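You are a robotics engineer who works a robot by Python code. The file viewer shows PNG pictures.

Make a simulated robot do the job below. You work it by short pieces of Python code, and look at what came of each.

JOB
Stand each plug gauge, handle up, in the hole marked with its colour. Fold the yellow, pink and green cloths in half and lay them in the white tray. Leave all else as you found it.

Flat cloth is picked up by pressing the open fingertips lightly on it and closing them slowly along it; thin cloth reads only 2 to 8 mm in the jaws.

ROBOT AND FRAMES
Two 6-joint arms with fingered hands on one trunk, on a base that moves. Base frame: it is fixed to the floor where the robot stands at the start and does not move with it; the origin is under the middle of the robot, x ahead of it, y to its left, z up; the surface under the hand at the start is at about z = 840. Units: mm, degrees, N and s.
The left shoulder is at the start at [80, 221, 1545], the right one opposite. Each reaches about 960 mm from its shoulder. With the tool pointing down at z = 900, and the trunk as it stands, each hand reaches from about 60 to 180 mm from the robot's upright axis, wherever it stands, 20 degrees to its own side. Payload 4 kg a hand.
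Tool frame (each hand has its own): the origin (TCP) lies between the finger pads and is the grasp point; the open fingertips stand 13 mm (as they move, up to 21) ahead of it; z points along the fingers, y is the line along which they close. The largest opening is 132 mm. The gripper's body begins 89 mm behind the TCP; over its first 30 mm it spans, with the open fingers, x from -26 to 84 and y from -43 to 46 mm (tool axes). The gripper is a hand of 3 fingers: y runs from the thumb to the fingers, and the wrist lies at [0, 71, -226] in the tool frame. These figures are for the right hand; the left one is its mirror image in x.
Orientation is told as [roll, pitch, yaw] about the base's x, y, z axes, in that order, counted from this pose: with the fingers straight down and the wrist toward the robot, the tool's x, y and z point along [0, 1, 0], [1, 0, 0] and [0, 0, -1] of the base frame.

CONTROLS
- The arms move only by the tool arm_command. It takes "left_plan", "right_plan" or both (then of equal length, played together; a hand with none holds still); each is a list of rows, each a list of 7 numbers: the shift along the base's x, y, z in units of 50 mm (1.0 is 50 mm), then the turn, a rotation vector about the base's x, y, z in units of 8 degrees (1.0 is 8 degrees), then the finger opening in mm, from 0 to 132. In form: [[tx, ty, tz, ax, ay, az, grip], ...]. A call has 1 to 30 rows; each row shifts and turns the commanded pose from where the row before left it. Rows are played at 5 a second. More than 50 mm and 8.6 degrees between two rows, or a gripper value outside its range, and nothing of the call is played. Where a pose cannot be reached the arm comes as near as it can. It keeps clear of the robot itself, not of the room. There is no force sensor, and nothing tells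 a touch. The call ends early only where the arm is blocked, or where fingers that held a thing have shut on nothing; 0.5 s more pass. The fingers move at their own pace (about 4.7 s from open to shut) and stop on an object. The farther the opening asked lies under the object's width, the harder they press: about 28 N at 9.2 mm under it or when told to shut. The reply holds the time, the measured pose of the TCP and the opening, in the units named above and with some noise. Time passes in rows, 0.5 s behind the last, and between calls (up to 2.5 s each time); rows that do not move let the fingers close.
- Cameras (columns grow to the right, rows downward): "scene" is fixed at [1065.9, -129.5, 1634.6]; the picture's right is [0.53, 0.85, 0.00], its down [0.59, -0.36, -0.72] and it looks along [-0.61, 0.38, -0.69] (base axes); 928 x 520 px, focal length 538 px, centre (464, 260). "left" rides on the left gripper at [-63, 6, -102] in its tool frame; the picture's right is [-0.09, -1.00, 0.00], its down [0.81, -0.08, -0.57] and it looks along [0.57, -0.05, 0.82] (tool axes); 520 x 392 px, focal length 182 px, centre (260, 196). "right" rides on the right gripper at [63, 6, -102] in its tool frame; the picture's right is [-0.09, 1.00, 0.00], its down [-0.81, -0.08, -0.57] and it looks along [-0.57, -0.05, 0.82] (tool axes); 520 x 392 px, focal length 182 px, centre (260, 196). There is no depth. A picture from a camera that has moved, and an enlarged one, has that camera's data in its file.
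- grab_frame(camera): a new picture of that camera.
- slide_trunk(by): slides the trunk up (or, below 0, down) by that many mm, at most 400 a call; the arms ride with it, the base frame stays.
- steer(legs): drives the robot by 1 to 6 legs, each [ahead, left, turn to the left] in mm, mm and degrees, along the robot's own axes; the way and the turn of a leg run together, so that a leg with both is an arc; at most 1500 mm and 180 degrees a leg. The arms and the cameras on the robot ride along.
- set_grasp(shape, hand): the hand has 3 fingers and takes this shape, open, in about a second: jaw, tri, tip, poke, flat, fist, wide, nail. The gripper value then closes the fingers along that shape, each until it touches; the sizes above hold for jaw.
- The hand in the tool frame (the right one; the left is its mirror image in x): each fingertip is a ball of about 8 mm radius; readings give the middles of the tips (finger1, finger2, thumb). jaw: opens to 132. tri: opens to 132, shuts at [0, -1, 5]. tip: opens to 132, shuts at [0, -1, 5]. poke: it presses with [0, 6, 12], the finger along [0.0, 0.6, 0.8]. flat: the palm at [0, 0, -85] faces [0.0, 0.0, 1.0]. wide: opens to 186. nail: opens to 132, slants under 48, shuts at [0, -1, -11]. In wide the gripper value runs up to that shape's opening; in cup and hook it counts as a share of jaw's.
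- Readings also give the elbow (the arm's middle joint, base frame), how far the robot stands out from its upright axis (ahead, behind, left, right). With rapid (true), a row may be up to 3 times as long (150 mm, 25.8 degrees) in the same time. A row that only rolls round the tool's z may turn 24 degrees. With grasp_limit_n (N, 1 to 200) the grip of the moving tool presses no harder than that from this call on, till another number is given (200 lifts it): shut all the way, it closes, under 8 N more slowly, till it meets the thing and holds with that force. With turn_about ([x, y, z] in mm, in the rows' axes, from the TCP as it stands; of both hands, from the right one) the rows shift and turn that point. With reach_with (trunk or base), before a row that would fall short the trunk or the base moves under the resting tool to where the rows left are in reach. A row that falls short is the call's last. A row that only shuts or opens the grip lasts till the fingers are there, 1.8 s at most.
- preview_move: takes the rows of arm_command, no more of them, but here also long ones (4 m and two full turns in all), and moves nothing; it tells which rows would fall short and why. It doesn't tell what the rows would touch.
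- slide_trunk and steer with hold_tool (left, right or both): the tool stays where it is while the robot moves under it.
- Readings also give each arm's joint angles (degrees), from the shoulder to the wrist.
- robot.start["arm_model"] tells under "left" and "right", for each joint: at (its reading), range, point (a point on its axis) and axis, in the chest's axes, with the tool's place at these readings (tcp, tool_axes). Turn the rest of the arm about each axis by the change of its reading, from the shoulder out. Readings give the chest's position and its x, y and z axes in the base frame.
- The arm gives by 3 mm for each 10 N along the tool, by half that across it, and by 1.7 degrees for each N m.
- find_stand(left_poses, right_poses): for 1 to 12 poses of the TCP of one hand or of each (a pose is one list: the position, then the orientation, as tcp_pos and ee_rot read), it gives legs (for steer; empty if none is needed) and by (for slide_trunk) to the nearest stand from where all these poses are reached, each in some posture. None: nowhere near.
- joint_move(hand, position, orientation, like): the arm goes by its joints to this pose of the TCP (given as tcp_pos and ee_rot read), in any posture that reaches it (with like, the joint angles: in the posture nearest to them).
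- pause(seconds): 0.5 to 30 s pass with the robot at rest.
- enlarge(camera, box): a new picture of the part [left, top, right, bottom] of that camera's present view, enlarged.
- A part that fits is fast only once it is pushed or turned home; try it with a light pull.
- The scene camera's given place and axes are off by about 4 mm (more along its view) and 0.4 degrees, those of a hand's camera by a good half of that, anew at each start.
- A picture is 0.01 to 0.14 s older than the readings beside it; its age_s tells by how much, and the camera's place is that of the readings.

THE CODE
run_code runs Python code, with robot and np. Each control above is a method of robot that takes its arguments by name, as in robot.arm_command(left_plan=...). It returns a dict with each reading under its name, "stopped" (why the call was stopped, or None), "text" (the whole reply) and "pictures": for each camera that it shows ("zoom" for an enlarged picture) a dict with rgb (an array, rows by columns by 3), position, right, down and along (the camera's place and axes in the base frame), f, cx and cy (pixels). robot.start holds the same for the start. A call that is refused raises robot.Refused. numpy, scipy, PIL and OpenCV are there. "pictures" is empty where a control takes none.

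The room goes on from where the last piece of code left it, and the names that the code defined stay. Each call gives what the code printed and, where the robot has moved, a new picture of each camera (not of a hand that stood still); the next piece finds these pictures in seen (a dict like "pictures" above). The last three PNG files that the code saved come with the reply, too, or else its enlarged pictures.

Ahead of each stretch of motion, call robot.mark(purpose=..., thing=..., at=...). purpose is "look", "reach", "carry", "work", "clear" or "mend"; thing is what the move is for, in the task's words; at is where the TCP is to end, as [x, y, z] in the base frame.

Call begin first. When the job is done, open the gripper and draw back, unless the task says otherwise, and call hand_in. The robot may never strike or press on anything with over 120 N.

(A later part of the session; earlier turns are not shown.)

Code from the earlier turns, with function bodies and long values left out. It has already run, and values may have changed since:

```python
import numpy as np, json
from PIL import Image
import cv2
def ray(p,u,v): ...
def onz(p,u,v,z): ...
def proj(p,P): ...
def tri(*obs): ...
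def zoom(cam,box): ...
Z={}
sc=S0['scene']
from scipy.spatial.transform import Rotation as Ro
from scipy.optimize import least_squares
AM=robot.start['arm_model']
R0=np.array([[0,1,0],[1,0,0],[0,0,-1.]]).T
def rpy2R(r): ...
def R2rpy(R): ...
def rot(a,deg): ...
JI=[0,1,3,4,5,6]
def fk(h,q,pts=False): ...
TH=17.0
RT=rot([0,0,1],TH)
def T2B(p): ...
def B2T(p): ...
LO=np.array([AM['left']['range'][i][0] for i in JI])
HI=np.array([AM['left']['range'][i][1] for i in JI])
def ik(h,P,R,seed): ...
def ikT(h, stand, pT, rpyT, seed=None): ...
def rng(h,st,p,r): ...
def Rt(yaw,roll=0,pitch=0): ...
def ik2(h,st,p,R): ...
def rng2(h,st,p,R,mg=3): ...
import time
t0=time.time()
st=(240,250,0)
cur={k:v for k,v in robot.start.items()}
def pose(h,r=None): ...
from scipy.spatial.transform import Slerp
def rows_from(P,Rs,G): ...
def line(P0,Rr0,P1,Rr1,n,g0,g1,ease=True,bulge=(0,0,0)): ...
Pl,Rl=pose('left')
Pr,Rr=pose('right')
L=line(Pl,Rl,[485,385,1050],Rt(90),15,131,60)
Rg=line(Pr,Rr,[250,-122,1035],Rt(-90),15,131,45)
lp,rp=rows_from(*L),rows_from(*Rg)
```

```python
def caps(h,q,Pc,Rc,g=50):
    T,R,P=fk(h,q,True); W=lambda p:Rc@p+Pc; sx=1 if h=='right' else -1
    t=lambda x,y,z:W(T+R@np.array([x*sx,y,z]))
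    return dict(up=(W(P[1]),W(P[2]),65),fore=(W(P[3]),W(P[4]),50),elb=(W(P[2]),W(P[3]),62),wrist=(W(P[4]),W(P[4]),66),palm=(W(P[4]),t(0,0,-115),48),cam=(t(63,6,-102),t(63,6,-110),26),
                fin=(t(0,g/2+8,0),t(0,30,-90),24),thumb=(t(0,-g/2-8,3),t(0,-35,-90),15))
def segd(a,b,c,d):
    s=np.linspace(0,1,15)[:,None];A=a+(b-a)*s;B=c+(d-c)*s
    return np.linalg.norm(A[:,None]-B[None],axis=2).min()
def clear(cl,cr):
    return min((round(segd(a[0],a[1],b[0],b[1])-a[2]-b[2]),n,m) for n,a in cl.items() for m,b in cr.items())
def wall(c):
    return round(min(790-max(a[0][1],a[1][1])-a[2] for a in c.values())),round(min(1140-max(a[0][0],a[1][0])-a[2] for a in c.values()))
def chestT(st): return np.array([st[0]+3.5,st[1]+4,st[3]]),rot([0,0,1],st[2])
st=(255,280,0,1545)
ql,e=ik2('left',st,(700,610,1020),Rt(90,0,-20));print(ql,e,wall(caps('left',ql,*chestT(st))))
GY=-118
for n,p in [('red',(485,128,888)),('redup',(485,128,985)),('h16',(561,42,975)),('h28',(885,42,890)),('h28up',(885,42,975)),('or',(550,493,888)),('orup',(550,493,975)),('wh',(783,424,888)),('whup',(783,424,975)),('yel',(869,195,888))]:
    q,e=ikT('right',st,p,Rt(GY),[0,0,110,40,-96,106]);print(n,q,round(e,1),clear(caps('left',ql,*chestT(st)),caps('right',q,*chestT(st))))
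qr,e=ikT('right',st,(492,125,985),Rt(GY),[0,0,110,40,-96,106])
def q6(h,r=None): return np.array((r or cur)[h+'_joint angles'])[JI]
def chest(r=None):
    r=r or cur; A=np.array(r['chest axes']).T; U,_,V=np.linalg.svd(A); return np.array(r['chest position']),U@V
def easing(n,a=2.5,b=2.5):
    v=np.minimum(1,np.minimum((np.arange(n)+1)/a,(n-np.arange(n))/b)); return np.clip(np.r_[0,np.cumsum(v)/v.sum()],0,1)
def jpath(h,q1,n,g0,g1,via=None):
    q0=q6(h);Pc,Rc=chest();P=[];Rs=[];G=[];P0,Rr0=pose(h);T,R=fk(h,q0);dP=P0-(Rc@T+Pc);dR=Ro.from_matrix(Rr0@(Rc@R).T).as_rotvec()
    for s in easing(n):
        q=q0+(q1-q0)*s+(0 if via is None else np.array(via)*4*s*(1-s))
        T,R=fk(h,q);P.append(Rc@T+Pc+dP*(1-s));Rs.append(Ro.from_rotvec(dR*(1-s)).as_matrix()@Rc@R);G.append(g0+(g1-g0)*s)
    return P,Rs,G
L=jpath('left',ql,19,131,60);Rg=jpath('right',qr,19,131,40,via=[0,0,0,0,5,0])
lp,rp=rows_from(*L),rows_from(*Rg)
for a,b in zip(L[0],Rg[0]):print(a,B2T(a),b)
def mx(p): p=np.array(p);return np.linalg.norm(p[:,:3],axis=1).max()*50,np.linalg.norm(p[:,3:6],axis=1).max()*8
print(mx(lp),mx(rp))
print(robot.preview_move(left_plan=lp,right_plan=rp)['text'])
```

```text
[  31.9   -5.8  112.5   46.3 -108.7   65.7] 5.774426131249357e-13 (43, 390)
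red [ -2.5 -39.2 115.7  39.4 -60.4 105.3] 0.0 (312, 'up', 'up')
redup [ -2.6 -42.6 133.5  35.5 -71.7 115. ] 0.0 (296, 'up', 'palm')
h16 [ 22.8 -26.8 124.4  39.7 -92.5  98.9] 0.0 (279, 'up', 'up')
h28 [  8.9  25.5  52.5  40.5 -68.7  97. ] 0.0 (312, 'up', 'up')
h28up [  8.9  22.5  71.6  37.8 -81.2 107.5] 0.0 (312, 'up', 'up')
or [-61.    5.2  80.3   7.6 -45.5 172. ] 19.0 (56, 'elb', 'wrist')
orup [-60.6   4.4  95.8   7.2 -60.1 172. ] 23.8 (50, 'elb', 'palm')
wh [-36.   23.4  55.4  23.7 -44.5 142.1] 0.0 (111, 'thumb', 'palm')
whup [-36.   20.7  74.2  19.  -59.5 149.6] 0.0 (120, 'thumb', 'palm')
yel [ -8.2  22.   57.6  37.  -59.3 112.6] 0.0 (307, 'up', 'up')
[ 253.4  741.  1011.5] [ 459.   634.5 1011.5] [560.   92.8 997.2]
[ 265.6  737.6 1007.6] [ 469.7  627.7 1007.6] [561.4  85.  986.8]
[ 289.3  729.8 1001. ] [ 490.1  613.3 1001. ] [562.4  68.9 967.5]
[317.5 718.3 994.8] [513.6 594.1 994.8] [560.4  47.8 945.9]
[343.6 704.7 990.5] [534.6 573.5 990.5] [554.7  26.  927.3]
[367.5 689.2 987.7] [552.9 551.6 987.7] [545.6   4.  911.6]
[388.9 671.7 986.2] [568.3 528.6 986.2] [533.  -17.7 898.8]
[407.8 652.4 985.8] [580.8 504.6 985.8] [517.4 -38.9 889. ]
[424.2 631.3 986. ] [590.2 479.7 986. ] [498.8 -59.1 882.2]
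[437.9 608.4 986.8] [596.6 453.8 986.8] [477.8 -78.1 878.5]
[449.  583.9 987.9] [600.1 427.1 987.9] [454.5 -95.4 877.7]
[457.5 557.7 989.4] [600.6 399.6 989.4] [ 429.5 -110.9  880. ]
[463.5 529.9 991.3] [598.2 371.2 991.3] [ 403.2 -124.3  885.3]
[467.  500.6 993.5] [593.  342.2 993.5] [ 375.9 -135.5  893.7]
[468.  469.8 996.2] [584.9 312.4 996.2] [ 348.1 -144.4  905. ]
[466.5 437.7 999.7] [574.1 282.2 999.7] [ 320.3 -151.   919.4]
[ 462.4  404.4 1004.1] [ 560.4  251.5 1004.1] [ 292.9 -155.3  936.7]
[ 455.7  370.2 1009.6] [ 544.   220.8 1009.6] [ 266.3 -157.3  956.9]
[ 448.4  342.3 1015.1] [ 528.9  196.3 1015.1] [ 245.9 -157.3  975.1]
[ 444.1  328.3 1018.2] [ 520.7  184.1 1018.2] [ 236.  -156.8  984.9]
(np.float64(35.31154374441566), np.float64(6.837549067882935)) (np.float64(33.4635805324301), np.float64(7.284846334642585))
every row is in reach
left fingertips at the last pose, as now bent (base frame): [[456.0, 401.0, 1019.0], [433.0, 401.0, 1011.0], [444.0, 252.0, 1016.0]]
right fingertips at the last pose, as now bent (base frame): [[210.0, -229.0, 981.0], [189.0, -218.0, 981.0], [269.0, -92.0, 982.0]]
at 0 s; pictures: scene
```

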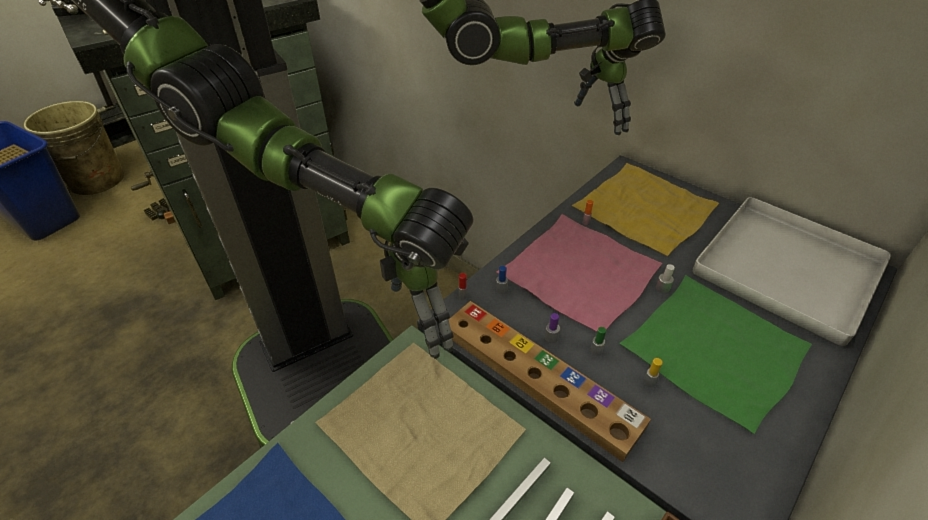

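```python
Pc,Rc=chest();T,R=fk('right',qr);Pend=Rc@T+Pc;Pr,Rr=pose('right')
P=[];Rs=[];G=[]
ss=easing(19)
for s in ss:
    P.append(Pr+(Pend-Pr)*s);Rs.append(rot([0,1,0],-15*np.sin(np.pi*s**0.75))@rot([0,0,1],GY*s)@(R0 if s>0 else Rr));G.append(131+(40-131)*s)
rp=rows_from(P,Rs,G);print(mx(rp))
q=q6('right')
for p,R in zip(P,Rs):
    q,e=ikT('right',(0,0,0,1545),p,R,q);print(p,q,round(e,1))
print(robot.preview_move(left_plan=lp,right_plan=rp)['text'])
```

```text
(np.float64(23.515659695173444), np.float64(7.461862290377136))
[560.   92.8 997.2] [ -29.6   48.2   30.8   20.3 -114.    32.1] 0.0
[552.6  87.1 996.9] [ -29.8   42.8   40.7   21.2 -115.    36.5] 6.6
[537.7  75.6 996.4] [ -29.8   33.1   57.8   23.2 -115.    44.2] 12.6
[519.   61.2 995.6] [ -29.4   24.6   72.3   25.3 -115.    51.4] 8.2
[500.4  46.9 994.9] [ -28.7   18.9   81.6   27.2 -114.9   57.4] 0.0
[481.8  32.6 994.2] [ -28.    13.2   89.5   28.8 -112.1   63.2] 0.0
[463.2  18.2 993.5] [ -27.2    8.    96.1   30.2 -109.    68.4] 0.0
[444.6   3.9 992.8] [ -26.3    3.   101.8   31.4 -105.6   73.3] 0.0
[425.9 -10.5 992.1] [ -25.2   -1.7  106.8   32.6 -102.1   77.9] 0.0
[407.3 -24.8 991.4] [-23.9  -6.3 111.1  33.6 -98.5  82.2] 0.0
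[388.7 -39.2 990.7] [-22.4 -10.6 114.9  34.6 -95.   86.4] 0.0
[370.1 -53.5 990. ] [-20.8 -14.9 118.2  35.4 -91.5  90.4] 0.0
[351.4 -67.9 989.3] [-18.9 -19.  121.2  36.1 -88.2  94.3] 0.0
[332.8 -82.2 988.6] [-16.9 -23.  123.8  36.6 -85.1  98. ] 0.0
[314.2 -96.5 987.9] [-14.6 -26.8 126.1  36.9 -82.2 101.6] 0.0
[ 295.6 -110.9  987.1] [-11.9 -30.6 128.1  37.  -79.6 105. ] 0.0
[ 277.  -125.2  986.4] [ -8.9 -34.2 129.9  36.9 -77.3 108.1] 0.0
[ 258.3 -139.6  985.7] [ -5.4 -37.6 131.5  36.6 -75.4 110.8] 0.0
[ 243.4 -151.1  985.2] [ -2.1 -40.3 132.6  36.2 -74.1 112.6] 0.0
[ 236.  -156.8  984.9] [ -0.2 -41.6 133.1  36.  -73.7 113.4] 0.0
right hand would fall short: row 1, 2, 3, 4, 5, 6, 7, 8, 9, 10, 11, 12, 13, 14, 15, 16, 17, 18, 19 (row 1: joint 5 at its end (1 is at the shoulder); short by 9.0 mm and 3.0 degrees; another posture of the arm reaches the last pose; with reach_with the robot looks for a place from which the rows are in reach)
left fingertips at the last pose, as now bent (base frame): [[456.0, 401.0, 1019.0], [433.0, 401.0, 1011.0], [444.0, 252.0, 1016.0]]
right fingertips at the last pose, as now bent (base frame): [[210.0, -229.0, 981.0], [189.0, -217.0, 981.0], [270.0, -91.0, 982.0]]
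at 0 s; pictures: scene
```

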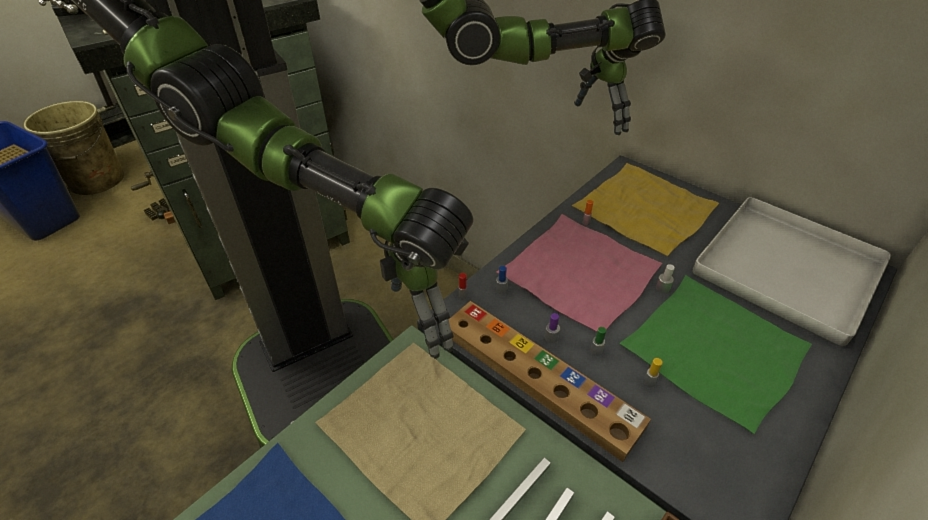

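```python
Rg=jpath('right',qr,19,131,40,via=[0,2,15,0,3,0]);rp=rows_from(*Rg);print(np.array(Rg[0]),mx(rp))
print(robot.preview_move(left_plan=lp,right_plan=rp)['text'])
```

```text
[[ 560.    92.8  997.2]
 [ 568.7   89.1  995.4]
 [ 583.2   79.7  992.9]
 [ 595.7   64.9  991.6]
 [ 602.1   47.4  991.5]
 [ 602.5   27.9  992.1]
 [ 597.2    7.1  992.8]
 [ 586.5  -14.3  993.4]
 [ 571.1  -35.7  993.6]
 [ 551.3  -56.4  993.4]
 [ 527.5  -76.1  992.8]
 [ 500.3  -94.3  991.7]
 [ 470.1 -110.6  990.3]
 [ 437.3 -124.7  988.7]
 [ 402.2 -136.5  987.1]
 [ 365.1 -145.8  985.7]
 [ 326.3 -152.3  984.6]
 [ 286.  -156.1  984.2]
 [ 252.9 -157.   984.5]
 [ 236.  -156.8  984.9]] (np.float64(40.449062558060504), np.float64(8.417601018736832))
every row is in reach
left fingertips at the last pose, as now bent (base frame): [[456.0, 401.0, 1019.0], [433.0, 401.0, 1011.0], [444.0, 252.0, 1016.0]]
right fingertips at the last pose, as now bent (base frame): [[210.0, -229.0, 981.0], [189.0, -218.0, 981.0], [269.0, -92.0, 982.0]]
at 0 s; pictures: scene
```

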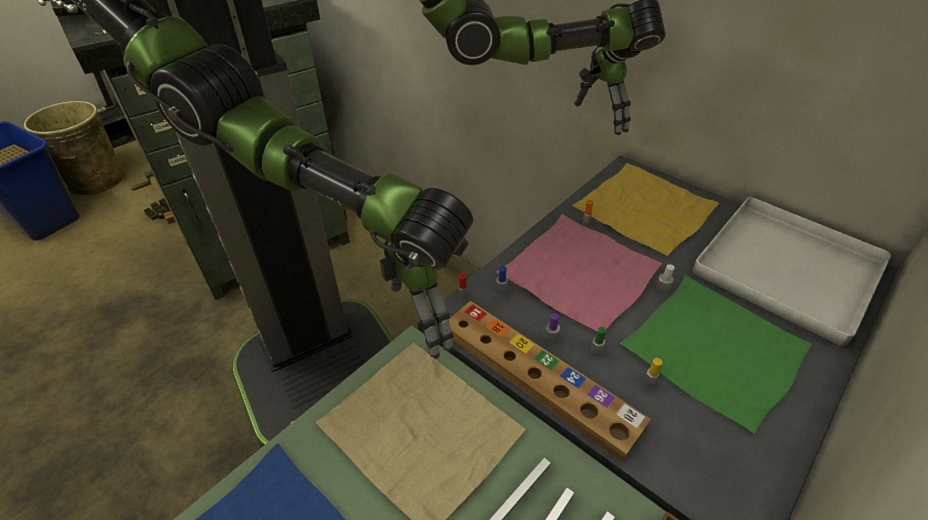

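```python
Z['tipR0']=zoom('scene',[370,290,524,376]);Z['tipL0']=zoom('scene',[530,70,684,156])
LOG=[]
def upd(r):
    for k,v in r.items():
        if k!='pictures': cur[k]=v
    LOG.append(r); return r
def show(r):
    print('t',r['time_s'],'stopped',r['stopped'])
    for h in('left','right'):
        if h+'_tcp_pos' in r: print(h,'T',B2T(r[h+'_tcp_pos']),'rot',r[h+'_ee_rot'],'w',r[h+'_gripper_width'],r[h+'_fingertips'],r[h+'_joint angles'])
    print(r.get('robot x, y, heading'),r.get('chest position'))
robot.mark(purpose='reach',thing='red plug gauge',at=[float(x) for x in Pend])
r=upd(robot.arm_command(left_plan=lp,right_plan=rp));print(r['text'])
```

```text
time_s: 4.5
left_tcp_pos: [443.1, 327.2, 1019.1]
left_ee_rot: [-19.6, 0.0, 90.1]
left_gripper_width: 60.5
left_shape: jaw
left_fingertips: [[-12.4, 39.2, 5.7], [12.4, 39.1, 5.0], [1.2, -38.5, 4.1]]
left_joint angles: [31.6, -6.0, 0.0, 113.0, 46.1, -108.9, 66.2]
left_elbow: [79.0, 220.0, 1168.0]
right_tcp_pos: [234.7, -158.1, 985.8]
right_ee_rot: [-0.1, -0.3, -117.8]
right_gripper_width: 40.9
right_shape: jaw
right_fingertips: [[11.5, 27.7, 5.3], [-11.8, 28.1, 5.4], [0.3, -29.7, 3.6]]
right_joint angles: [-0.3, -41.7, 0.0, 133.3, 36.0, -73.9, 113.4]
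right_elbow: [-141.0, -222.0, 1240.0]
left joints allow a turn about the tool's z of: [10.0, -100.0]
right joints allow a turn about the tool's z of: [30.0, -50.0]
trunk travel left (down, up): [-798.0, 42.0]
robot x, y, heading: [0.4, -0.7, -0.2]
stands out: [490.0, 290.0, 460.0, 290.0]
chest position: [1.0, 0.5, 1545.1]
chest axes: [[1.0, 0.0, -0.0007], [0.0, 1.0, -0.0003], [0.0007, 0.0003, 1.0]]
at 4 s; pictures: scene, right, left, 025_zoom.png, 026_zoom.png
```

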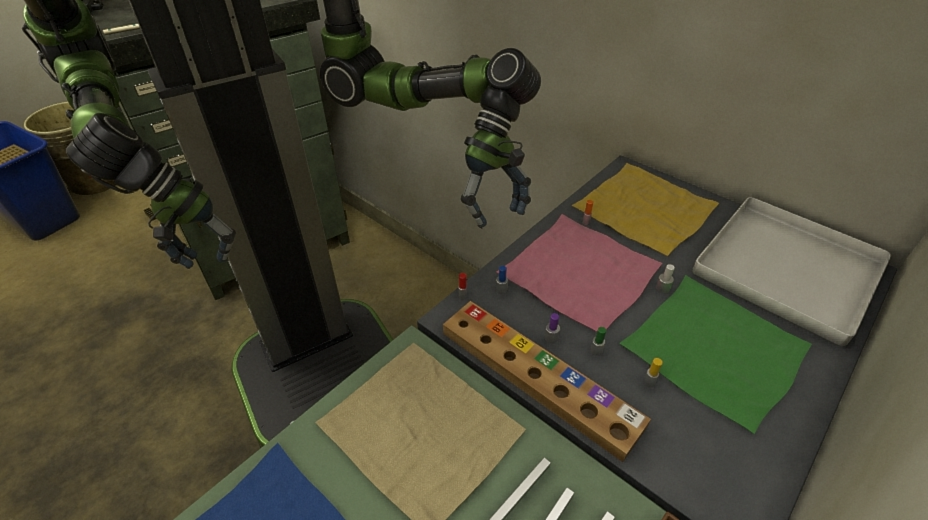

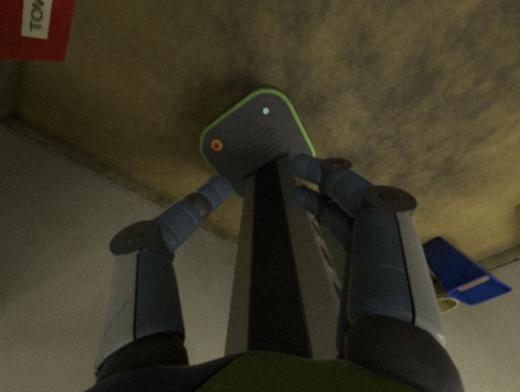

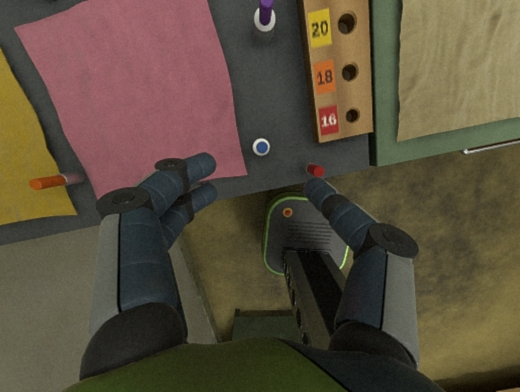

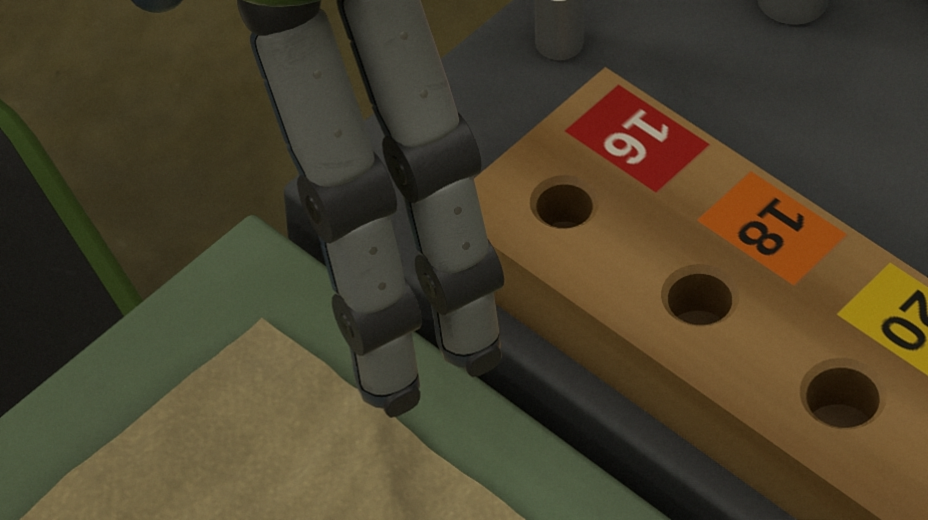

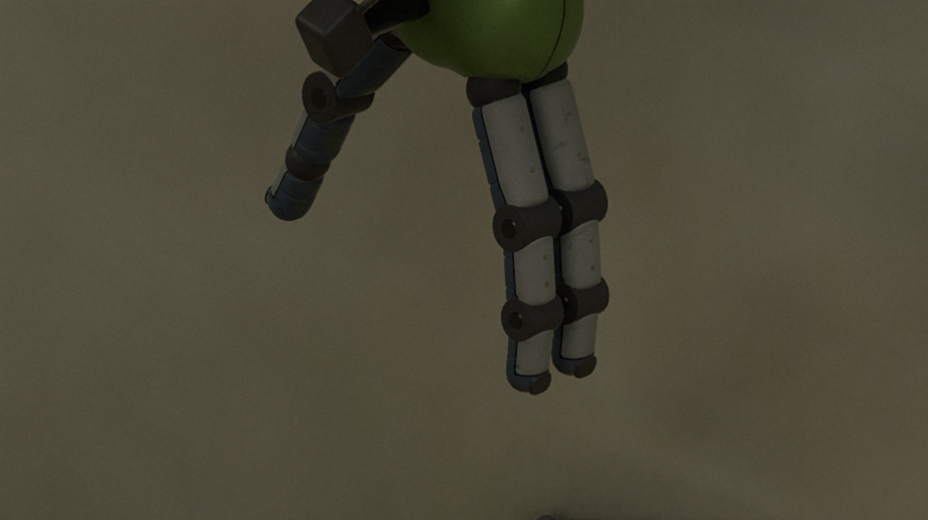

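```python
S1=dict(seen)
Z['r2']=zoom('right',[0,0,240,181]);Z['l2']=zoom('left',[200,0,440,181]);Z['l2b']=zoom('left',[340,60,520,196])
p=S1['right']
for uv in [(65,60),(0,58),(75,0),(20,122),(2,118)]:
    print(uv,[B2T(onz(p,*uv,z)) for z in (0,200,400,600,800)])
print('base',[ (onz(p,*uv,150)) for uv in [(200,145),(215,115),(260,90),(290,95),(315,150)]])
```

```text
(65, 60) [array([946.9, 302.2,   0. ]), array([813.1, 197.3, 200. ]), array([679.3,  92.5, 400. ]), array([545.4, -12.4, 600. ]), array([ 411.6, -117.2,  800. ])]
(0, 58) [array([1183.4,  489.8,    0. ]), array([1006.1,  350.5,  200. ]), array([828.8, 211.1, 400. ]), array([651.4,  71.7, 600. ]), array([474.1, -67.6, 800. ])]
(75, 0) [array([949.2,  44.7,   0. ]), array([815. , -12.8, 200. ]), array([680.7, -70.3, 400. ]), array([ 546.4, -127.8,  600. ]), array([ 412.2, -185.3,  800. ])]
(20, 122) [array([1093.2,  789.7,    0. ]), array([932.4, 595.2, 200. ]), array([771.7, 400.7, 400. ]), array([611. , 206.1, 600. ]), array([450.2,  11.6, 800. ])]
(2, 118) [array([1171.1,  827.1,    0. ]), array([996. , 625.7, 200. ]), array([821. , 424.3, 400. ]), array([645.9, 222.9, 600. ]), array([470.8,  21.5, 800. ])]
base [array([179.3, 249.7, 150. ]), array([247.7,  86.4, 150. ]), array([ 216.9, -150.5,  150. ]), array([ 126.2, -253.3,  150. ]), array([-176.8, -244.4,  150. ])]
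at 4 s; pictures: 029_zoom.png, 030_zoom.png, 031_zoom.png
```

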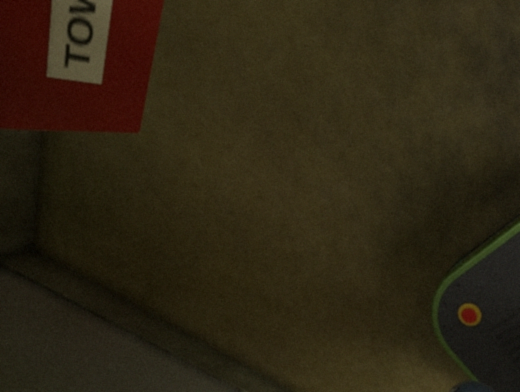

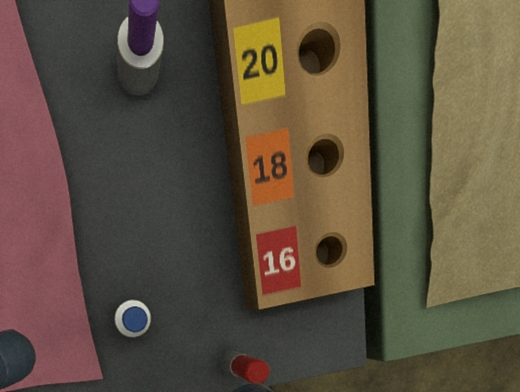

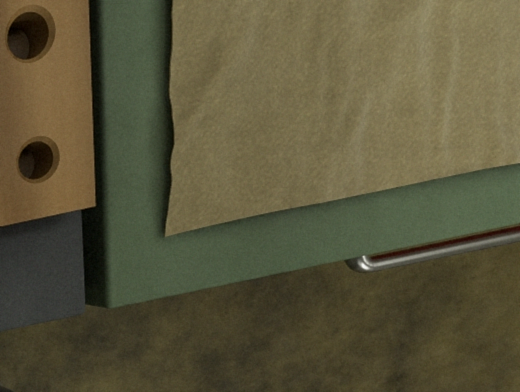

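```python
def leg_to(uT,vT,hT):
    x,y,h=cur['robot x, y, heading'];t=T2B([uT,vT,0]);d=rot([0,0,1],-h)@(t-[x,y,0]);dth=TH+hT-h;a=np.radians(dth)
    V=np.eye(2) if abs(a)<1e-4 else np.array([[np.sin(a)/a,-(1-np.cos(a))/a],[(1-np.cos(a))/a,np.sin(a)/a]])
    l=np.linalg.solve(V,d[:2]);return [float(l[0]),float(l[1]),float(dth)]
lg=leg_to(255,280,0);print(lg)
robot.mark(purpose='reach',thing='red plug gauge',at=[float(x) for x in T2B([492,125,985])])
r=upd(robot.steer(legs=[lg]));print(r['text']);show(r);print(B2T([*r['robot x, y, heading'][:2],0]))
```

```text
[210.7600256768391, 316.9229026272027, 17.2]
time_s: 7.1
left_tcp_pos: [482.1, 783.5, 1020.4]
left_ee_rot: [-19.6, -0.1, 107.5]
left_gripper_width: 60.5
left_shape: jaw
left_fingertips: [[-12.4, 39.2, 5.7], [12.4, 39.1, 5.0], [1.2, -38.5, 4.1]]
left_joint angles: [31.7, -6.0, 0.0, 113.0, 46.2, -108.9, 66.2]
left_elbow: [168.0, 574.0, 1168.0]
right_tcp_pos: [429.1, 258.0, 985.8]
right_ee_rot: [-0.1, -0.2, -100.3]
right_gripper_width: 40.2
right_shape: jaw
right_fingertips: [[11.5, 27.7, 5.3], [-11.8, 28.1, 5.4], [0.3, -29.7, 3.6]]
right_joint angles: [-0.4, -41.6, 0.0, 133.3, 35.9, -73.9, 113.5]
right_elbow: [91.0, 86.0, 1240.0]
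trunk travel left (down, up): [-798.0, 42.0]
robot x, y, heading: [156.0, 340.7, 17.6]
stands out: [480.0, 290.0, 460.0, 300.0]
chest position: [158.1, 337.6, 1545.1]
chest axes: [[0.9538, 0.3003, 0.0009], [-0.3003, 0.9538, 0.0018], [-0.0003, -0.002, 1.0]]
t 7.1 stopped None
left T [ 690.1  608.3 1020.4] rot [-19.6, -0.1, 107.5] w 60.5 [[-12.4, 39.2, 5.7], [12.4, 39.1, 5.0], [1.2, -38.5, 4.1]] [31.7, -6.0, 0.0, 113.0, 46.2, -108.9, 66.2]
right T [485.8 121.3 985.8] rot [-0.1, -0.2, -100.3] w 40.2 [[11.5, 27.7, 5.3], [-11.8, 28.1, 5.4], [0.3, -29.7, 3.6]] [-0.4, -41.6, 0.0, 133.3, 35.9, -73.9, 113.5]
[156.0, 340.7, 17.6] [158.1, 337.6, 1545.1]
[248.8 280.2   0. ]
at 7 s; pictures: scene, right, left
```

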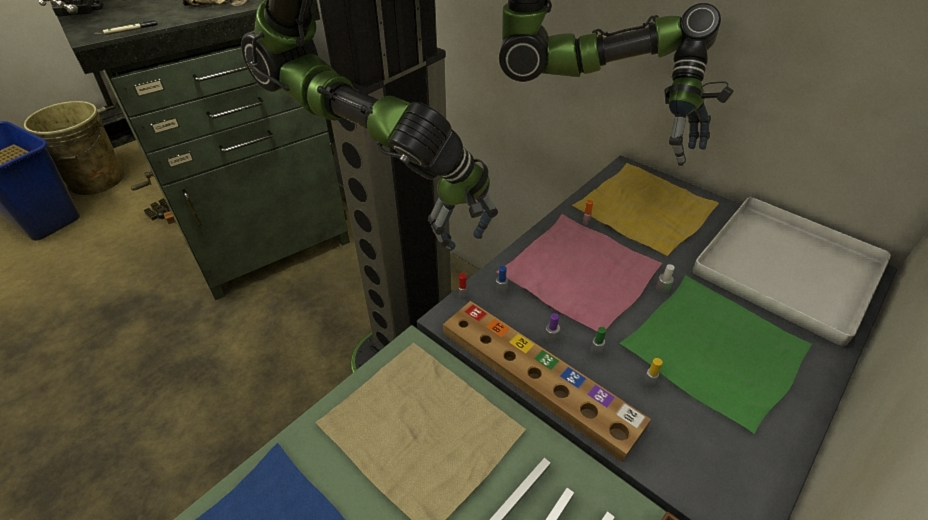

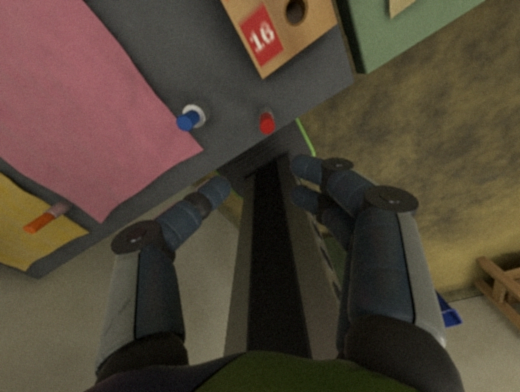

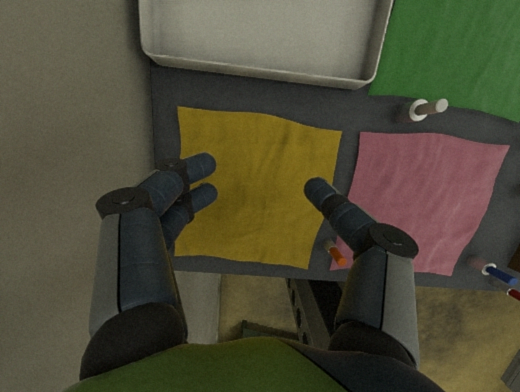

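```python
S2=dict(seen);RD2=dict(cur)
Z['r3']=zoom('right',[160,0,370,158]);Z['r3b']=zoom('right',[10,160,130,285]);Z['s1']=zoom('scene',[410,255,564,341])
for k in ['r3','r3b','s1']: print(k,{a:b for a,b in Z[k].items() if a!='rgb'})
```

```text
r3 {'position': array([ 490.2,  241.7, 1087.4]), 'right': array([-0.3, -1. ,  0. ]), 'down': array([-0.8,  0.2,  0.6]), 'along': array([-0.6,  0.2, -0.8]), 'f': 452.0, 'cx': 247.6, 'cy': 485.3, 'age_s': 0.031}
r3b {'position': array([ 490.2,  241.7, 1087.4]), 'right': array([-0.3, -1. ,  0. ]), 'down': array([-0.8,  0.2,  0.6]), 'along': array([-0.6,  0.2, -0.8]), 'f': 572.4, 'cx': 815.4, 'cy': 112.9, 'age_s': 0.031}
s1 {'position': array([1065.9, -129.5, 1634.6]), 'right': array([0.5, 0.9, 0. ]), 'down': array([ 0.6, -0.4, -0.7]), 'along': array([-0.6,  0.4, -0.7]), 'f': 3245.3, 'cx': 325.4, 'cy': 31.0, 'age_s': 0.086}
at 7 s; pictures: 034_zoom.png, 035_zoom.png, 036_zoom.png
```

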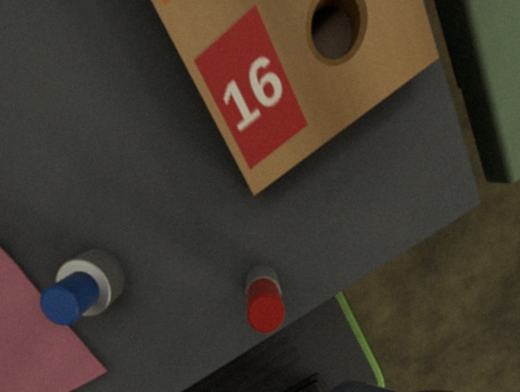

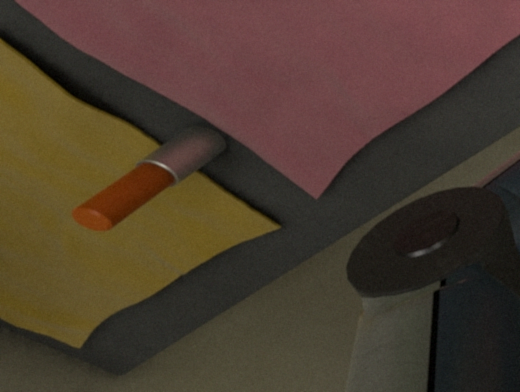

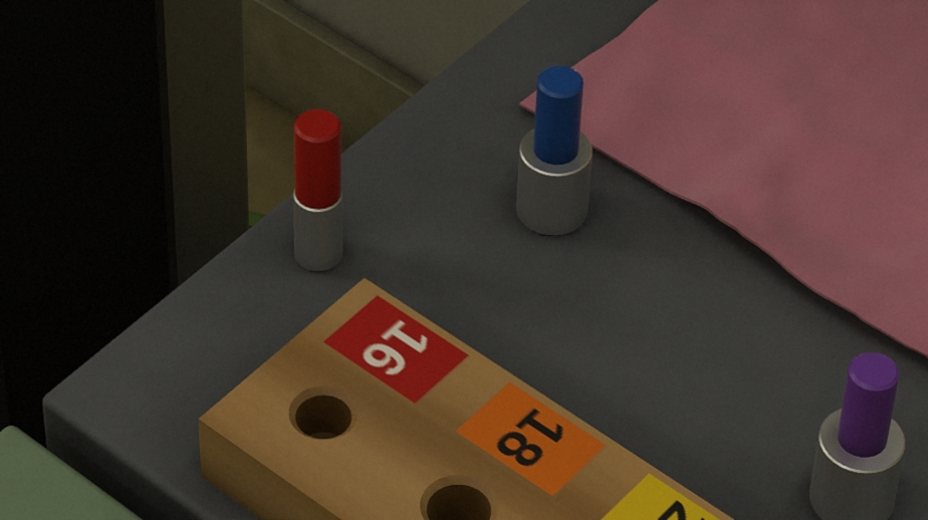

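```python
Z['l3']=zoom('left',[320,50,520,201]);Z['l3b']=zoom('left',[300,190,520,356]);Z['s2']=zoom('scene',[590,225,744,311])
for k in ['l3','l3b','s2']: print(k,{a:b for a,b in Z[k].items() if a!='rgb'})
```

```text
l3 {'position': array([ 504.3,  796.6, 1138.2]), 'right': array([ 0.4, -0.9,  0. ]), 'down': array([-0.9, -0.4,  0.3]), 'along': array([-0.2, -0.1, -1. ]), 'f': 473.9, 'cx': -155.0, 'cy': 379.0, 'age_s': 0.036}
l3b {'position': array([ 504.3,  796.6, 1138.2]), 'right': array([ 0.4, -0.9,  0. ]), 'down': array([-0.9, -0.4,  0.3]), 'along': array([-0.2, -0.1, -1. ]), 'f': 431.0, 'cx': -94.0, 'cy': 14.2, 'age_s': 0.036}
s2 {'position': array([1065.9, -129.5, 1634.6]), 'right': array([0.5, 0.9, 0. ]), 'down': array([ 0.6, -0.4, -0.7]), 'along': array([-0.6,  0.4, -0.7]), 'f': 3245.3, 'cx': -759.3, 'cy': 211.8, 'age_s': 0.086}
at 7 s; pictures: 037_zoom.png, 038_zoom.png, 039_zoom.png
```

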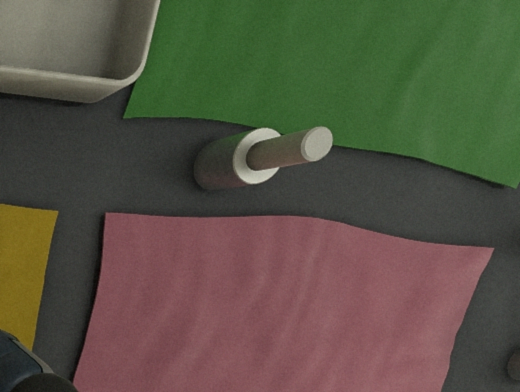

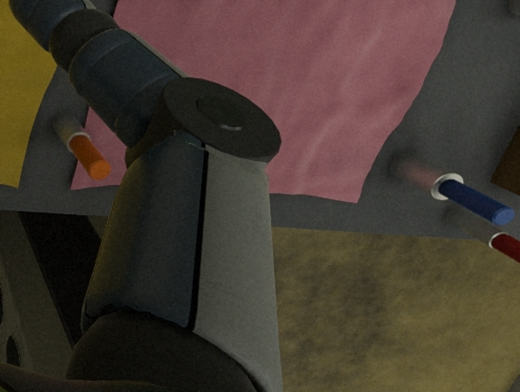

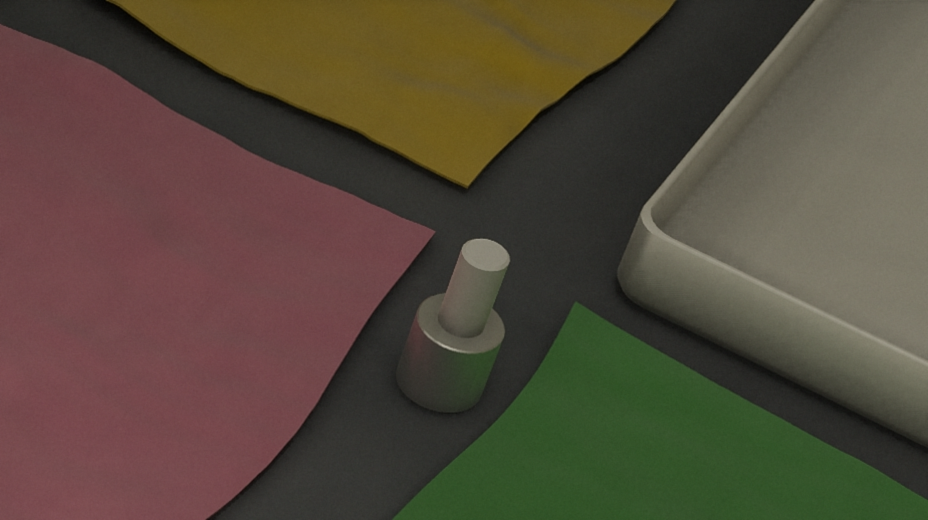

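```python
OBS=[] # (cam, pose id, pic, name, u, v, sigma px)
def add(cam,pid,pic,d,s=1.0):
    for n,(u,v) in d.items(): OBS.append((cam,pid,{k:x for k,x in pic.items() if k!='rgb'},n,u,v,s))
add('scene',None,Z['s1'],dict(red=(317,125),blue=(560,81),purple=(873,370),A16=(379,296),B16=(468,355),C16=(416,403),D16=(325,341),K1=(365,278),K2=(199,419),h16=(321,413),p4=(519,105)),1.2)
add('scene',None,Z['tipR0'],dict(h16=(562,202),h18=(697,295),h20=(840,393)),1.2)
add('scene',None,Z['s2'],dict(white=(486,255),y3=(468,186),p2=(435,232),g1=(576,302)),1.2)
add('scene',None,Z['b'],dict(purple=(211,100),green=(494,180),yellow=(831,372),g4=(600,263),h22=(90,437)),1.2)
add('scene',None,Z['c'],dict(h24=(250,114),h26=(420,231),h28=(601,354),K3=(789,286),K4=(643,493)),1.2)
add('scene',None,Z['d'],dict(orange=(204,246),y1=(379,62),y2=(815,250),y3=(571,499),y4=(116,263),p1=(72,303)),1.2)
add('right','r2',Z['r3'],dict(red=(266,319),blue=(60,305),A16=(251,169),B16=(194,60),C16=(255,6),D16=(307,125),K1=(255,195),K2=(441,57),h16=(336,27),p4=(107,371)))
add('right','r2',Z['r3b'],dict(orange=(92,219),p1=(318,199),y4=(281,228),y1=(80,348)),1.3)
add('left','l1',Z['l2'],dict(red=(257,372),blue=(135,319),A16=(259,294),B16=(254,232),C16=(297,226),D16=(302,287),K1=(258,309),K2=(374,286),h16=(331,249),h18=(325,154),h20=(319,47),p4=(102,379)))
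add('left','l2',Z['l3'],dict(white=(317,143),y3=(58,211),p2=(105,212),g1=(123,118),g4=(518,188)))
add('left','l2',Z['l3b'],dict(orange=(99,171),blue=(503,216),p4=(359,203),p1=(71,190),y4=(19,188)),1.3)
add('left','l0',Z['l1'],dict(y1=(425,334)))
add('right','r0',Z['r1'],dict(h16=(205,44),K2=(187,165)),1.3)
COL=['red','orange','yellow','green','blue','purple','white']
def adj(p,x,y=None):
    A=np.array([p['right'],p['down'],p['along']],float).T; U,_,V=np.linalg.svd(A);A=U@V
    q=dict(p);pos=np.array(p['position'])+A@x[:3];A=A@Ro.from_rotvec(np.radians(x[3:6])).as_matrix()
    if y is not None: pos=pos+y[:3];A=Ro.from_rotvec(np.radians(y[3:6])).as_matrix()@A
    q.update(position=pos,right=A[:,0],down=A[:,1],along=A[:,2]);return q
CAL={c:np.zeros(6) for c in('scene','left','right')};PT={};POSE={}
def grp(n):
    if n in COL: return 0
    if n[0] in 'ABCDKh' and n[1].isdigit(): return 1
    if n[0] in 'ypg' and n[1:].isdigit(): return 2
    return None
def bundle(verbose=True):
    names=sorted({o[3] for o in OBS});pids=sorted({o[1] for o in OBS if o[1]});cams=['scene','left','right']
    for n in names:
        if n not in PT:
            o=[o for o in OBS if o[3]==n][0];PT[n]=onz(adj(o[2],CAL[o[0]]),o[4],o[5],{0:900,1:864,2:840,None:880}[grp(n)])
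    x0=np.r_[np.concatenate([CAL[c] for c in cams]),np.concatenate([POSE.get(p,np.zeros(6)) for p in pids]),np.concatenate([PT[n] for n in names]),900,864,840]
    k0=18+6*len(pids)
    keys={}
    for i,o in enumerate(OBS): keys.setdefault((o[0],o[1],id(o[2]) if 0 else (o[2]['f'],o[2]['cx'],o[2]['cy'])),[]).append(i)
    def f(x,raw=False):
        C=x[:18].reshape(3,6);Y=x[18:k0].reshape(-1,6);X=x[k0:-3].reshape(-1,3);res=np.zeros((len(OBS),2))
        for (c,pid,_),ii in keys.items():
            q=adj(OBS[ii[0]][2],C[cams.index(c)],Y[pids.index(pid)] if pid else None)
            res[ii]=proj(q,X[[names.index(OBS[i][3]) for i in ii]])-np.array([OBS[i][4:6] for i in ii])
        if raw: return res
        pr=[C[0]/[3,3,5,.3,.3,.3],C[1]/[1.7,1.7,2.5,.17,.17,.17],C[2]/[1.7,1.7,2.5,.17,.17,.17],(Y/[.6,.6,.6,.12,.12,.12]).ravel()]
        pr.append(np.array([(X[i,2]-x[-3+grp(n)])/[.2,.2,1.][grp(n)] for i,n in enumerate(names) if grp(n) is not None]))
        return np.r_[(res/np.array([o[6] for o in OBS])[:,None]).ravel(),np.concatenate(pr)]
    s=least_squares(f,x0,loss='soft_l1',f_scale=2.5);x=s.x
    for i,c in enumerate(cams): CAL[c]=x[6*i:6*i+6]
    for i,p in enumerate(pids): POSE[p]=x[18+6*i:24+6*i]
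    sd=np.sqrt(np.diag(np.linalg.pinv(s.jac.T@s.jac)))
    for i,n in enumerate(names):
        PT[n]=x[k0+3*i:k0+3*i+3]
        if verbose and (n in COL or n[0] in'hypgK' or grp(n) is None): print(n,B2T(PT[n]),sd[k0+3*i:k0+3*i+3])
    with np.printoptions(precision=2): print(CAL,POSE,x[-3:])
    res=f(x,True);print('rms',np.sqrt((res**2).mean()),[(o[1],o[3],np.round(e,1)) for o,e in zip(OBS,res) if np.abs(e).max()>2.2])
bundle()
```

```text
K1 [531.9  89.7 869. ] [0.7 0.7 1.8]
K2 [531.6  12.7 869. ] [0.7 0.7 1.8]
K3 [909.3  87.6 869. ] [1.1 1.1 1.8]
K4 [909.   11.6 869. ] [1.1 1.1 1.8]
blue [543.2 172.7 901.9] [0.7 0.7 1.8]
g1 [804.5 454.4 844.1] [1.  1.  1.9]
g4 [791.8 205.4 846.6] [0.9 1.  1.9]
green [767.2 167.  901.8] [0.9 0.9 1.8]
h16 [557.9  39.6 868.9] [0.7 0.7 1.8]
h18 [612.1  38.9 869. ] [0.8 0.8 1.8]
h20 [665.9  38.6 869.1] [0.8 0.8 1.8]
h22 [720.3  38.8 869. ] [0.8 0.8 1.8]
h24 [774.4  38.3 869. ] [0.9 0.9 1.8]
h26 [828.3  38.  869. ] [1.  1.  1.8]
h28 [882.2  38.1 869. ] [1.1 1.  1.8]
orange [558.1 466.1 901.8] [0.8 1.  1.8]
p1 [501.3 451.4 846.3] [0.9 1.  1.9]
p2 [753.  453.1 845.4] [0.9 1.  1.9]
p4 [505.2 202.3 845. ] [0.8 0.7 1.9]
purple [688.4 138.4 901.8] [0.8 0.8 1.8]
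red [496.5 107.  901.8] [0.8 0.7 1.8]
white [786.5 390.5 901.8] [0.9 1.  1.7]
y1 [508.8 743.  844.9] [1.2 1.5 2.1]
y2 [759.4 734.9 845.5] [1.6 2.2 2.1]
y3 [750.9 482.  845.9] [0.9 1.  1.9]
y4 [499.6 493.6 845.8] [0.9 1.1 1.9]
yellow [871.4 169.2 901.8] [1.  1.1 1.8]
{'scene': array([ 0.43, -0.89, -1.66,  0.09, -0.26,  0.05]), 'left': array([-0.74, -1.47, -1.84, -0.01,  0.06,  0.04]), 'right': array([-0.38, -1.78, -0.58,  0.03, -0.11, -0.14])} {'l0': array([ 0.02, -0.  , -0.  , -0.  , -0.  , -0.  ]), 'l1': array([ 0.14,  0.11, -0.27,  0.01, -0.03, -0.03]), 'l2': array([ 0.05, -0.  ,  0.32, -0.05,  0.02,  0.02]), 'r0': array([-0.25,  0.11,  0.2 ,  0.02,  0.05, -0.02]), 'r2': array([ 0.04, -0.23, -0.3 ,  0.03, -0.01,  0.04])} [901.84 869.03 845.48]
rms 0.7253520136951147 [('r2', 'red', array([-0. , -2.2])), ('l1', 'A16', array([2.4, 0.4])), ('l1', 'K2', array([ 0.4, -2.4])), ('r0', 'K2', array([-2.4,  1.1]))]
at 7 s; pictures: none, as the robot has not moved
```

```python
DIA=dict(zip(COL,range(16,30,2)))
def cal(p,cam): return adj(p,CAL[cam])
def circ(c,r,z,n=90):
    t=np.linspace(0,2*np.pi,n);return np.c_[c[0]+r*np.cos(t),c[1]+r*np.sin(t),np.full(n,z)]
from scipy.optimize import brentq
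for n,k,vb,vs in [('red','s1',270,210),('blue','s1',233,175),('purple','b',259,201),('green','b',335,278),('white','s2',411,352)]:
    p=cal(Z[k],'scene');g=lambda z,v:proj(p,circ(PT[n],DIA[n]/2,z))[:,1].max()-v
    pp=proj(p,circ(PT[n],7,PT[n][2]));print(n,brentq(g,800,900,args=(vb,)),brentq(g,800,900,args=(vs,)),np.ptp(pp[:,0]))
def tips(h,r=None):
    P,R=pose(h,r);return np.array([P+R@np.array(t) for t in (r or cur)[h+'_fingertips']])
def draw(p,cam,curves=(),balls=(),name='o.png',k=1,gain=1.5):
    q=cal(p,cam);im=np.clip(p['rgb'].astype(float)*gain,0,255).astype(np.uint8);im=cv2.resize(im,None,fx=k,fy=k,interpolation=cv2.INTER_CUBIC)
    for c in curves:
        pp=proj(q,c)*k-.5;cv2.polylines(im,[np.round(pp*16).astype(np.int32)],False,(0,255,255),1,cv2.LINE_AA,4)
    for b in balls:
        pp=proj(q,b)*k-.5;rr=8*q['f']*k/((b-q['position'])@q['along']);cv2.circle(im,tuple(int(x*16) for x in pp),int(rr*16),(255,0,255),1,cv2.LINE_AA,4)
    Image.fromarray(im).save(name);return im
Z['tipR2']=zoom('scene',[390,190,544,276]);Z['tipL2']=zoom('scene',[620,95,774,181])
draw(Z['tipR2'],'scene',balls=tips('right'),name='o1.png');draw(Z['tipL2'],'scene',balls=tips('left'),name='o2.png',gain=2)
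Z['r4']=zoom('right',[180,120,360,256]);draw(Z['r4'],'right',balls=tips('right'),name='o3.png',k=1.5,gain=2);
# hole depth
p=cal(Z['c'],'scene')
for rr in (14,14.5,15,16,17): pp=proj(p,circ(PT['h28'],rr,869));print(rr,pp.min(0),pp.max(0))
```

```text
red 841.5132998890299 870.3436260054292 43.93602279218584
blue 843.5370116118557 871.3355131860918 43.45031472801759
purple 842.394256450066 870.4762599928704 47.75229571484192
green 842.4808337502874 870.213646567573 49.37039239205558
white 842.970686521153 871.2150659998663 45.02106143713104
14 [545.4 304.6] [656.8 404.7]
14.5 [543.4 302.9] [658.8 406.6]
15 [541.5 301.1] [660.8 408.4]
16 [537.5 297.6] [664.8 412.1]
17 [533.5 294.2] [668.8 415.8]
at 7 s; pictures: o1.png, o2.png, o3.png
```

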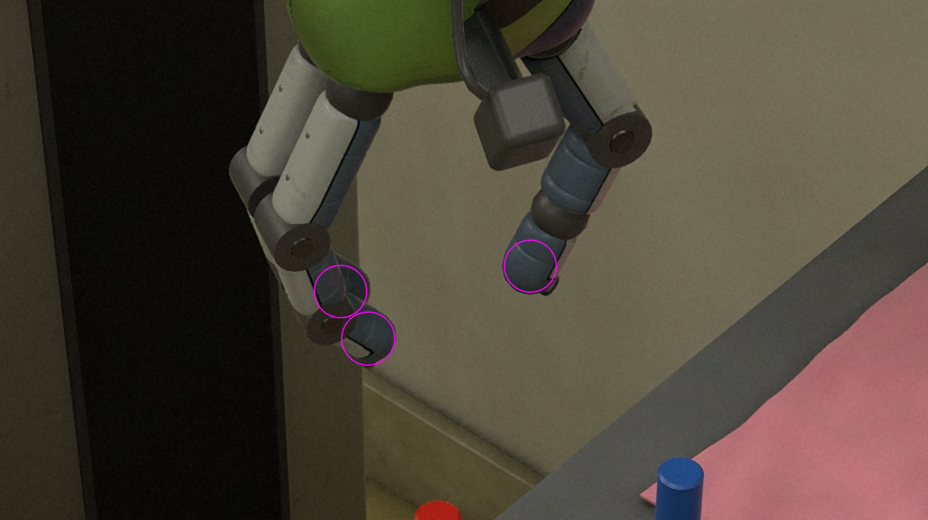

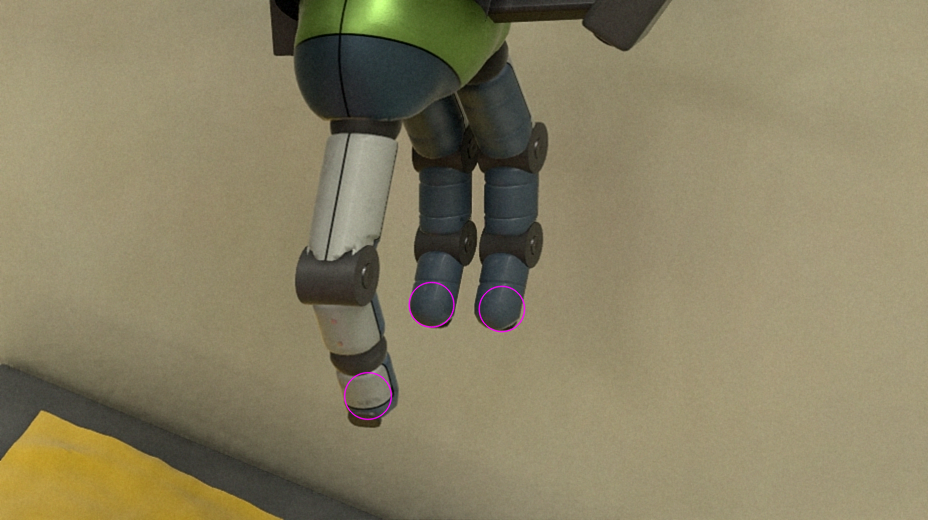

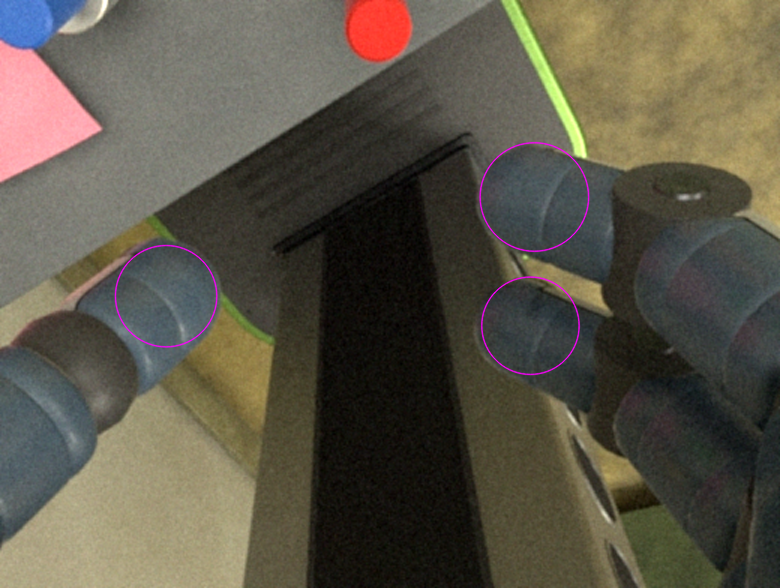

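```python
from scipy.interpolate import CubicSpline
def bez(C,n=400):
    C=np.array(C,float);t=np.linspace(0,1,n)[:,None,None];X=np.repeat(C[None],n,0)
    while X.shape[1]>1: X=X[:,:-1]*(1-t)+X[:,1:]*t
    return X[:,0]
def rounded(W,rad):
    # polyline with rounded corners
    W=[np.array(w,float) for w in W];out=[W[0][None]];last=W[0]
    for i in range(1,len(W)-1):
        a=W[i]-W[i-1];b=W[i+1]-W[i];la=np.linalg.norm(a);lb=np.linalg.norm(b)
        r=rad[i-1] if np.ndim(rad) else rad;ra,rb=(r if np.ndim(r) else (r,r))
        p=W[i]-a/la*min(ra,la*(1 if i==1 else .5));q=W[i]+b/lb*min(rb,lb*(1 if i==len(W)-2 else .5))
        out+= [np.linspace(last,p,30),bez([p,W[i],q],60)];last=q
    out.append(np.linspace(last,W[-1],30));return np.vstack(out)
def sample(X,vmax=42,v0=8,v1=5,acc=9):
    s=np.r_[0,np.cumsum(np.linalg.norm(np.diff(X,axis=0),axis=1))];Lh=s[-1]
    for n in range(1,60):
        i=np.arange(n);v=np.minimum(vmax,np.minimum(v0+acc*i,v1+acc*(n-1-i)))
        if v.sum()>=Lh:break
    c=np.r_[0,np.cumsum(v)]/v.sum()
    return np.array([np.interp(c*Lh,s,X[:,k]) for k in range(3)]).T,c
def RB(yaw,roll=0,pitch=0): return RT@Rt(yaw,roll,pitch)
class Plan:
    def __init__(s,h,g):
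        s.h=h;P,R=pose(h);s.P=[P];s.R=[R];s.G=[g]
    def go(s,W,R=None,g=None,rad=40,gs=(0,1),rs=(0,1),**k):
        X,c=sample(rounded([s.P[-1],*W],rad),**k);R1=s.R[-1] if R is None else R;g0=s.G[-1];g1=g0 if g is None else g
        sl=Slerp([0,1],Ro.from_matrix([s.R[-1],R1]))
        for x,t in zip(X[1:],c[1:]):
            s.P.append(x);s.R.append(sl(np.clip((t-rs[0])/(rs[1]-rs[0]),0,1)).as_matrix());s.G.append(g0+(g1-g0)*float(np.clip((t-gs[0])/(gs[1]-gs[0]),0,1)))
        return s
    def grip(s,g,n=1):
        for _ in range(n): s.P.append(s.P[-1]);s.R.append(s.R[-1]);s.G.append(g)
        return s
    def rows(s): return rows_from(s.P,s.R,s.G)
    def check(s):
        Pc,Rc=chest();q=q6(s.h);Q=[];E=[]
        for P,R in zip(s.P,s.R):
            q,e=ik(s.h,Rc.T@(P-Pc),Rc.T@R,q);Q.append(q);E.append(e)
        s.Q=np.array(Q);return dict(n=len(Q)-1,err=round(max(E),1),margin=np.minimum(s.Q-LO,HI-s.Q).min(0),step=np.round(mx(s.rows()),1),dq=np.abs(np.diff(s.Q,axis=0)).max(0))
def run(pl,purpose,thing,**k):
    c=pl.check();assert c['err']<1 and c['n']<=30,c
    robot.mark(purpose=purpose,thing=thing,at=[round(float(x),1) for x in pl.P[-1]])
    r=upd(robot.arm_command(**{pl.h+'_plan':pl.rows()},**k))
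    P,R=pose(pl.h);print(purpose,thing,'rows',c['n'],'t',r['time_s'],'stop',r['stopped'],'T',B2T(P),'err',P-pl.P[-1],np.round(np.degrees(Ro.from_matrix(R@pl.R[-1].T).as_rotvec()),2),'w',r[pl.h+'_gripper_width'],r[pl.h+'_fingertips'],'chest z',r['chest position'][2])
    return r
ZG=894.;UP=np.array([0,0,1.])
def gpos(n,R): return np.array([*PT[n][:2],ZG])-2.3*R[:,1]
Rgr=RB(GY)
pl=Plan('right',40).go([gpos('red',Rgr)+UP*50,gpos('red',Rgr)+UP*26],R=Rgr,g=30,vmax=25)
r=run(pl,'reach','red plug gauge')
def look(name,box_r=(170,70,350,206)):
    c=proj(cal(sc,'scene'),pose('right')[0]-UP*22);zs=zoom('scene',[int(c[0]-77),int(c[1]-43),int(c[0]+77),int(c[1]+43)]);zr=zoom('right',list(box_r))
    Z[name+'s']=zs;Z[name+'r']=zr;return zs,zr
def gauge_curves(n,P=None):
    c=PT[n] if P is None else P;return [circ(c,7,c[2]),circ(c,DIA[n]/2,c[2]-31.5),circ(c,DIA[n]/2,c[2]-59.5)]
def hole_curves(n): c=PT['h%d'%DIA[n]];return [circ(c,DIA[n]/2+2.4,c[2])]
zs,zr=look('g1')
draw(zs,'scene',gauge_curves('red')+hole_curves('red'),tips('right'),'o1.png');draw(zr,'right',gauge_curves('red'),tips('right'),'o2.png',k=1.5);
```

```text
reach red plug gauge rows 6 t 9.5 stop None T [499.  110.8 920.3] err [0.8 2.2 0.3] [-0.3  0.2  0.2] w 30.8 [[12.8, 23.4, 5.0], [-11.9, 22.5, 5.3], [0.3, -23.5, 3.8]] chest z 1545.1
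at 9 s; pictures: scene, right, left, o1.png, o2.png
```

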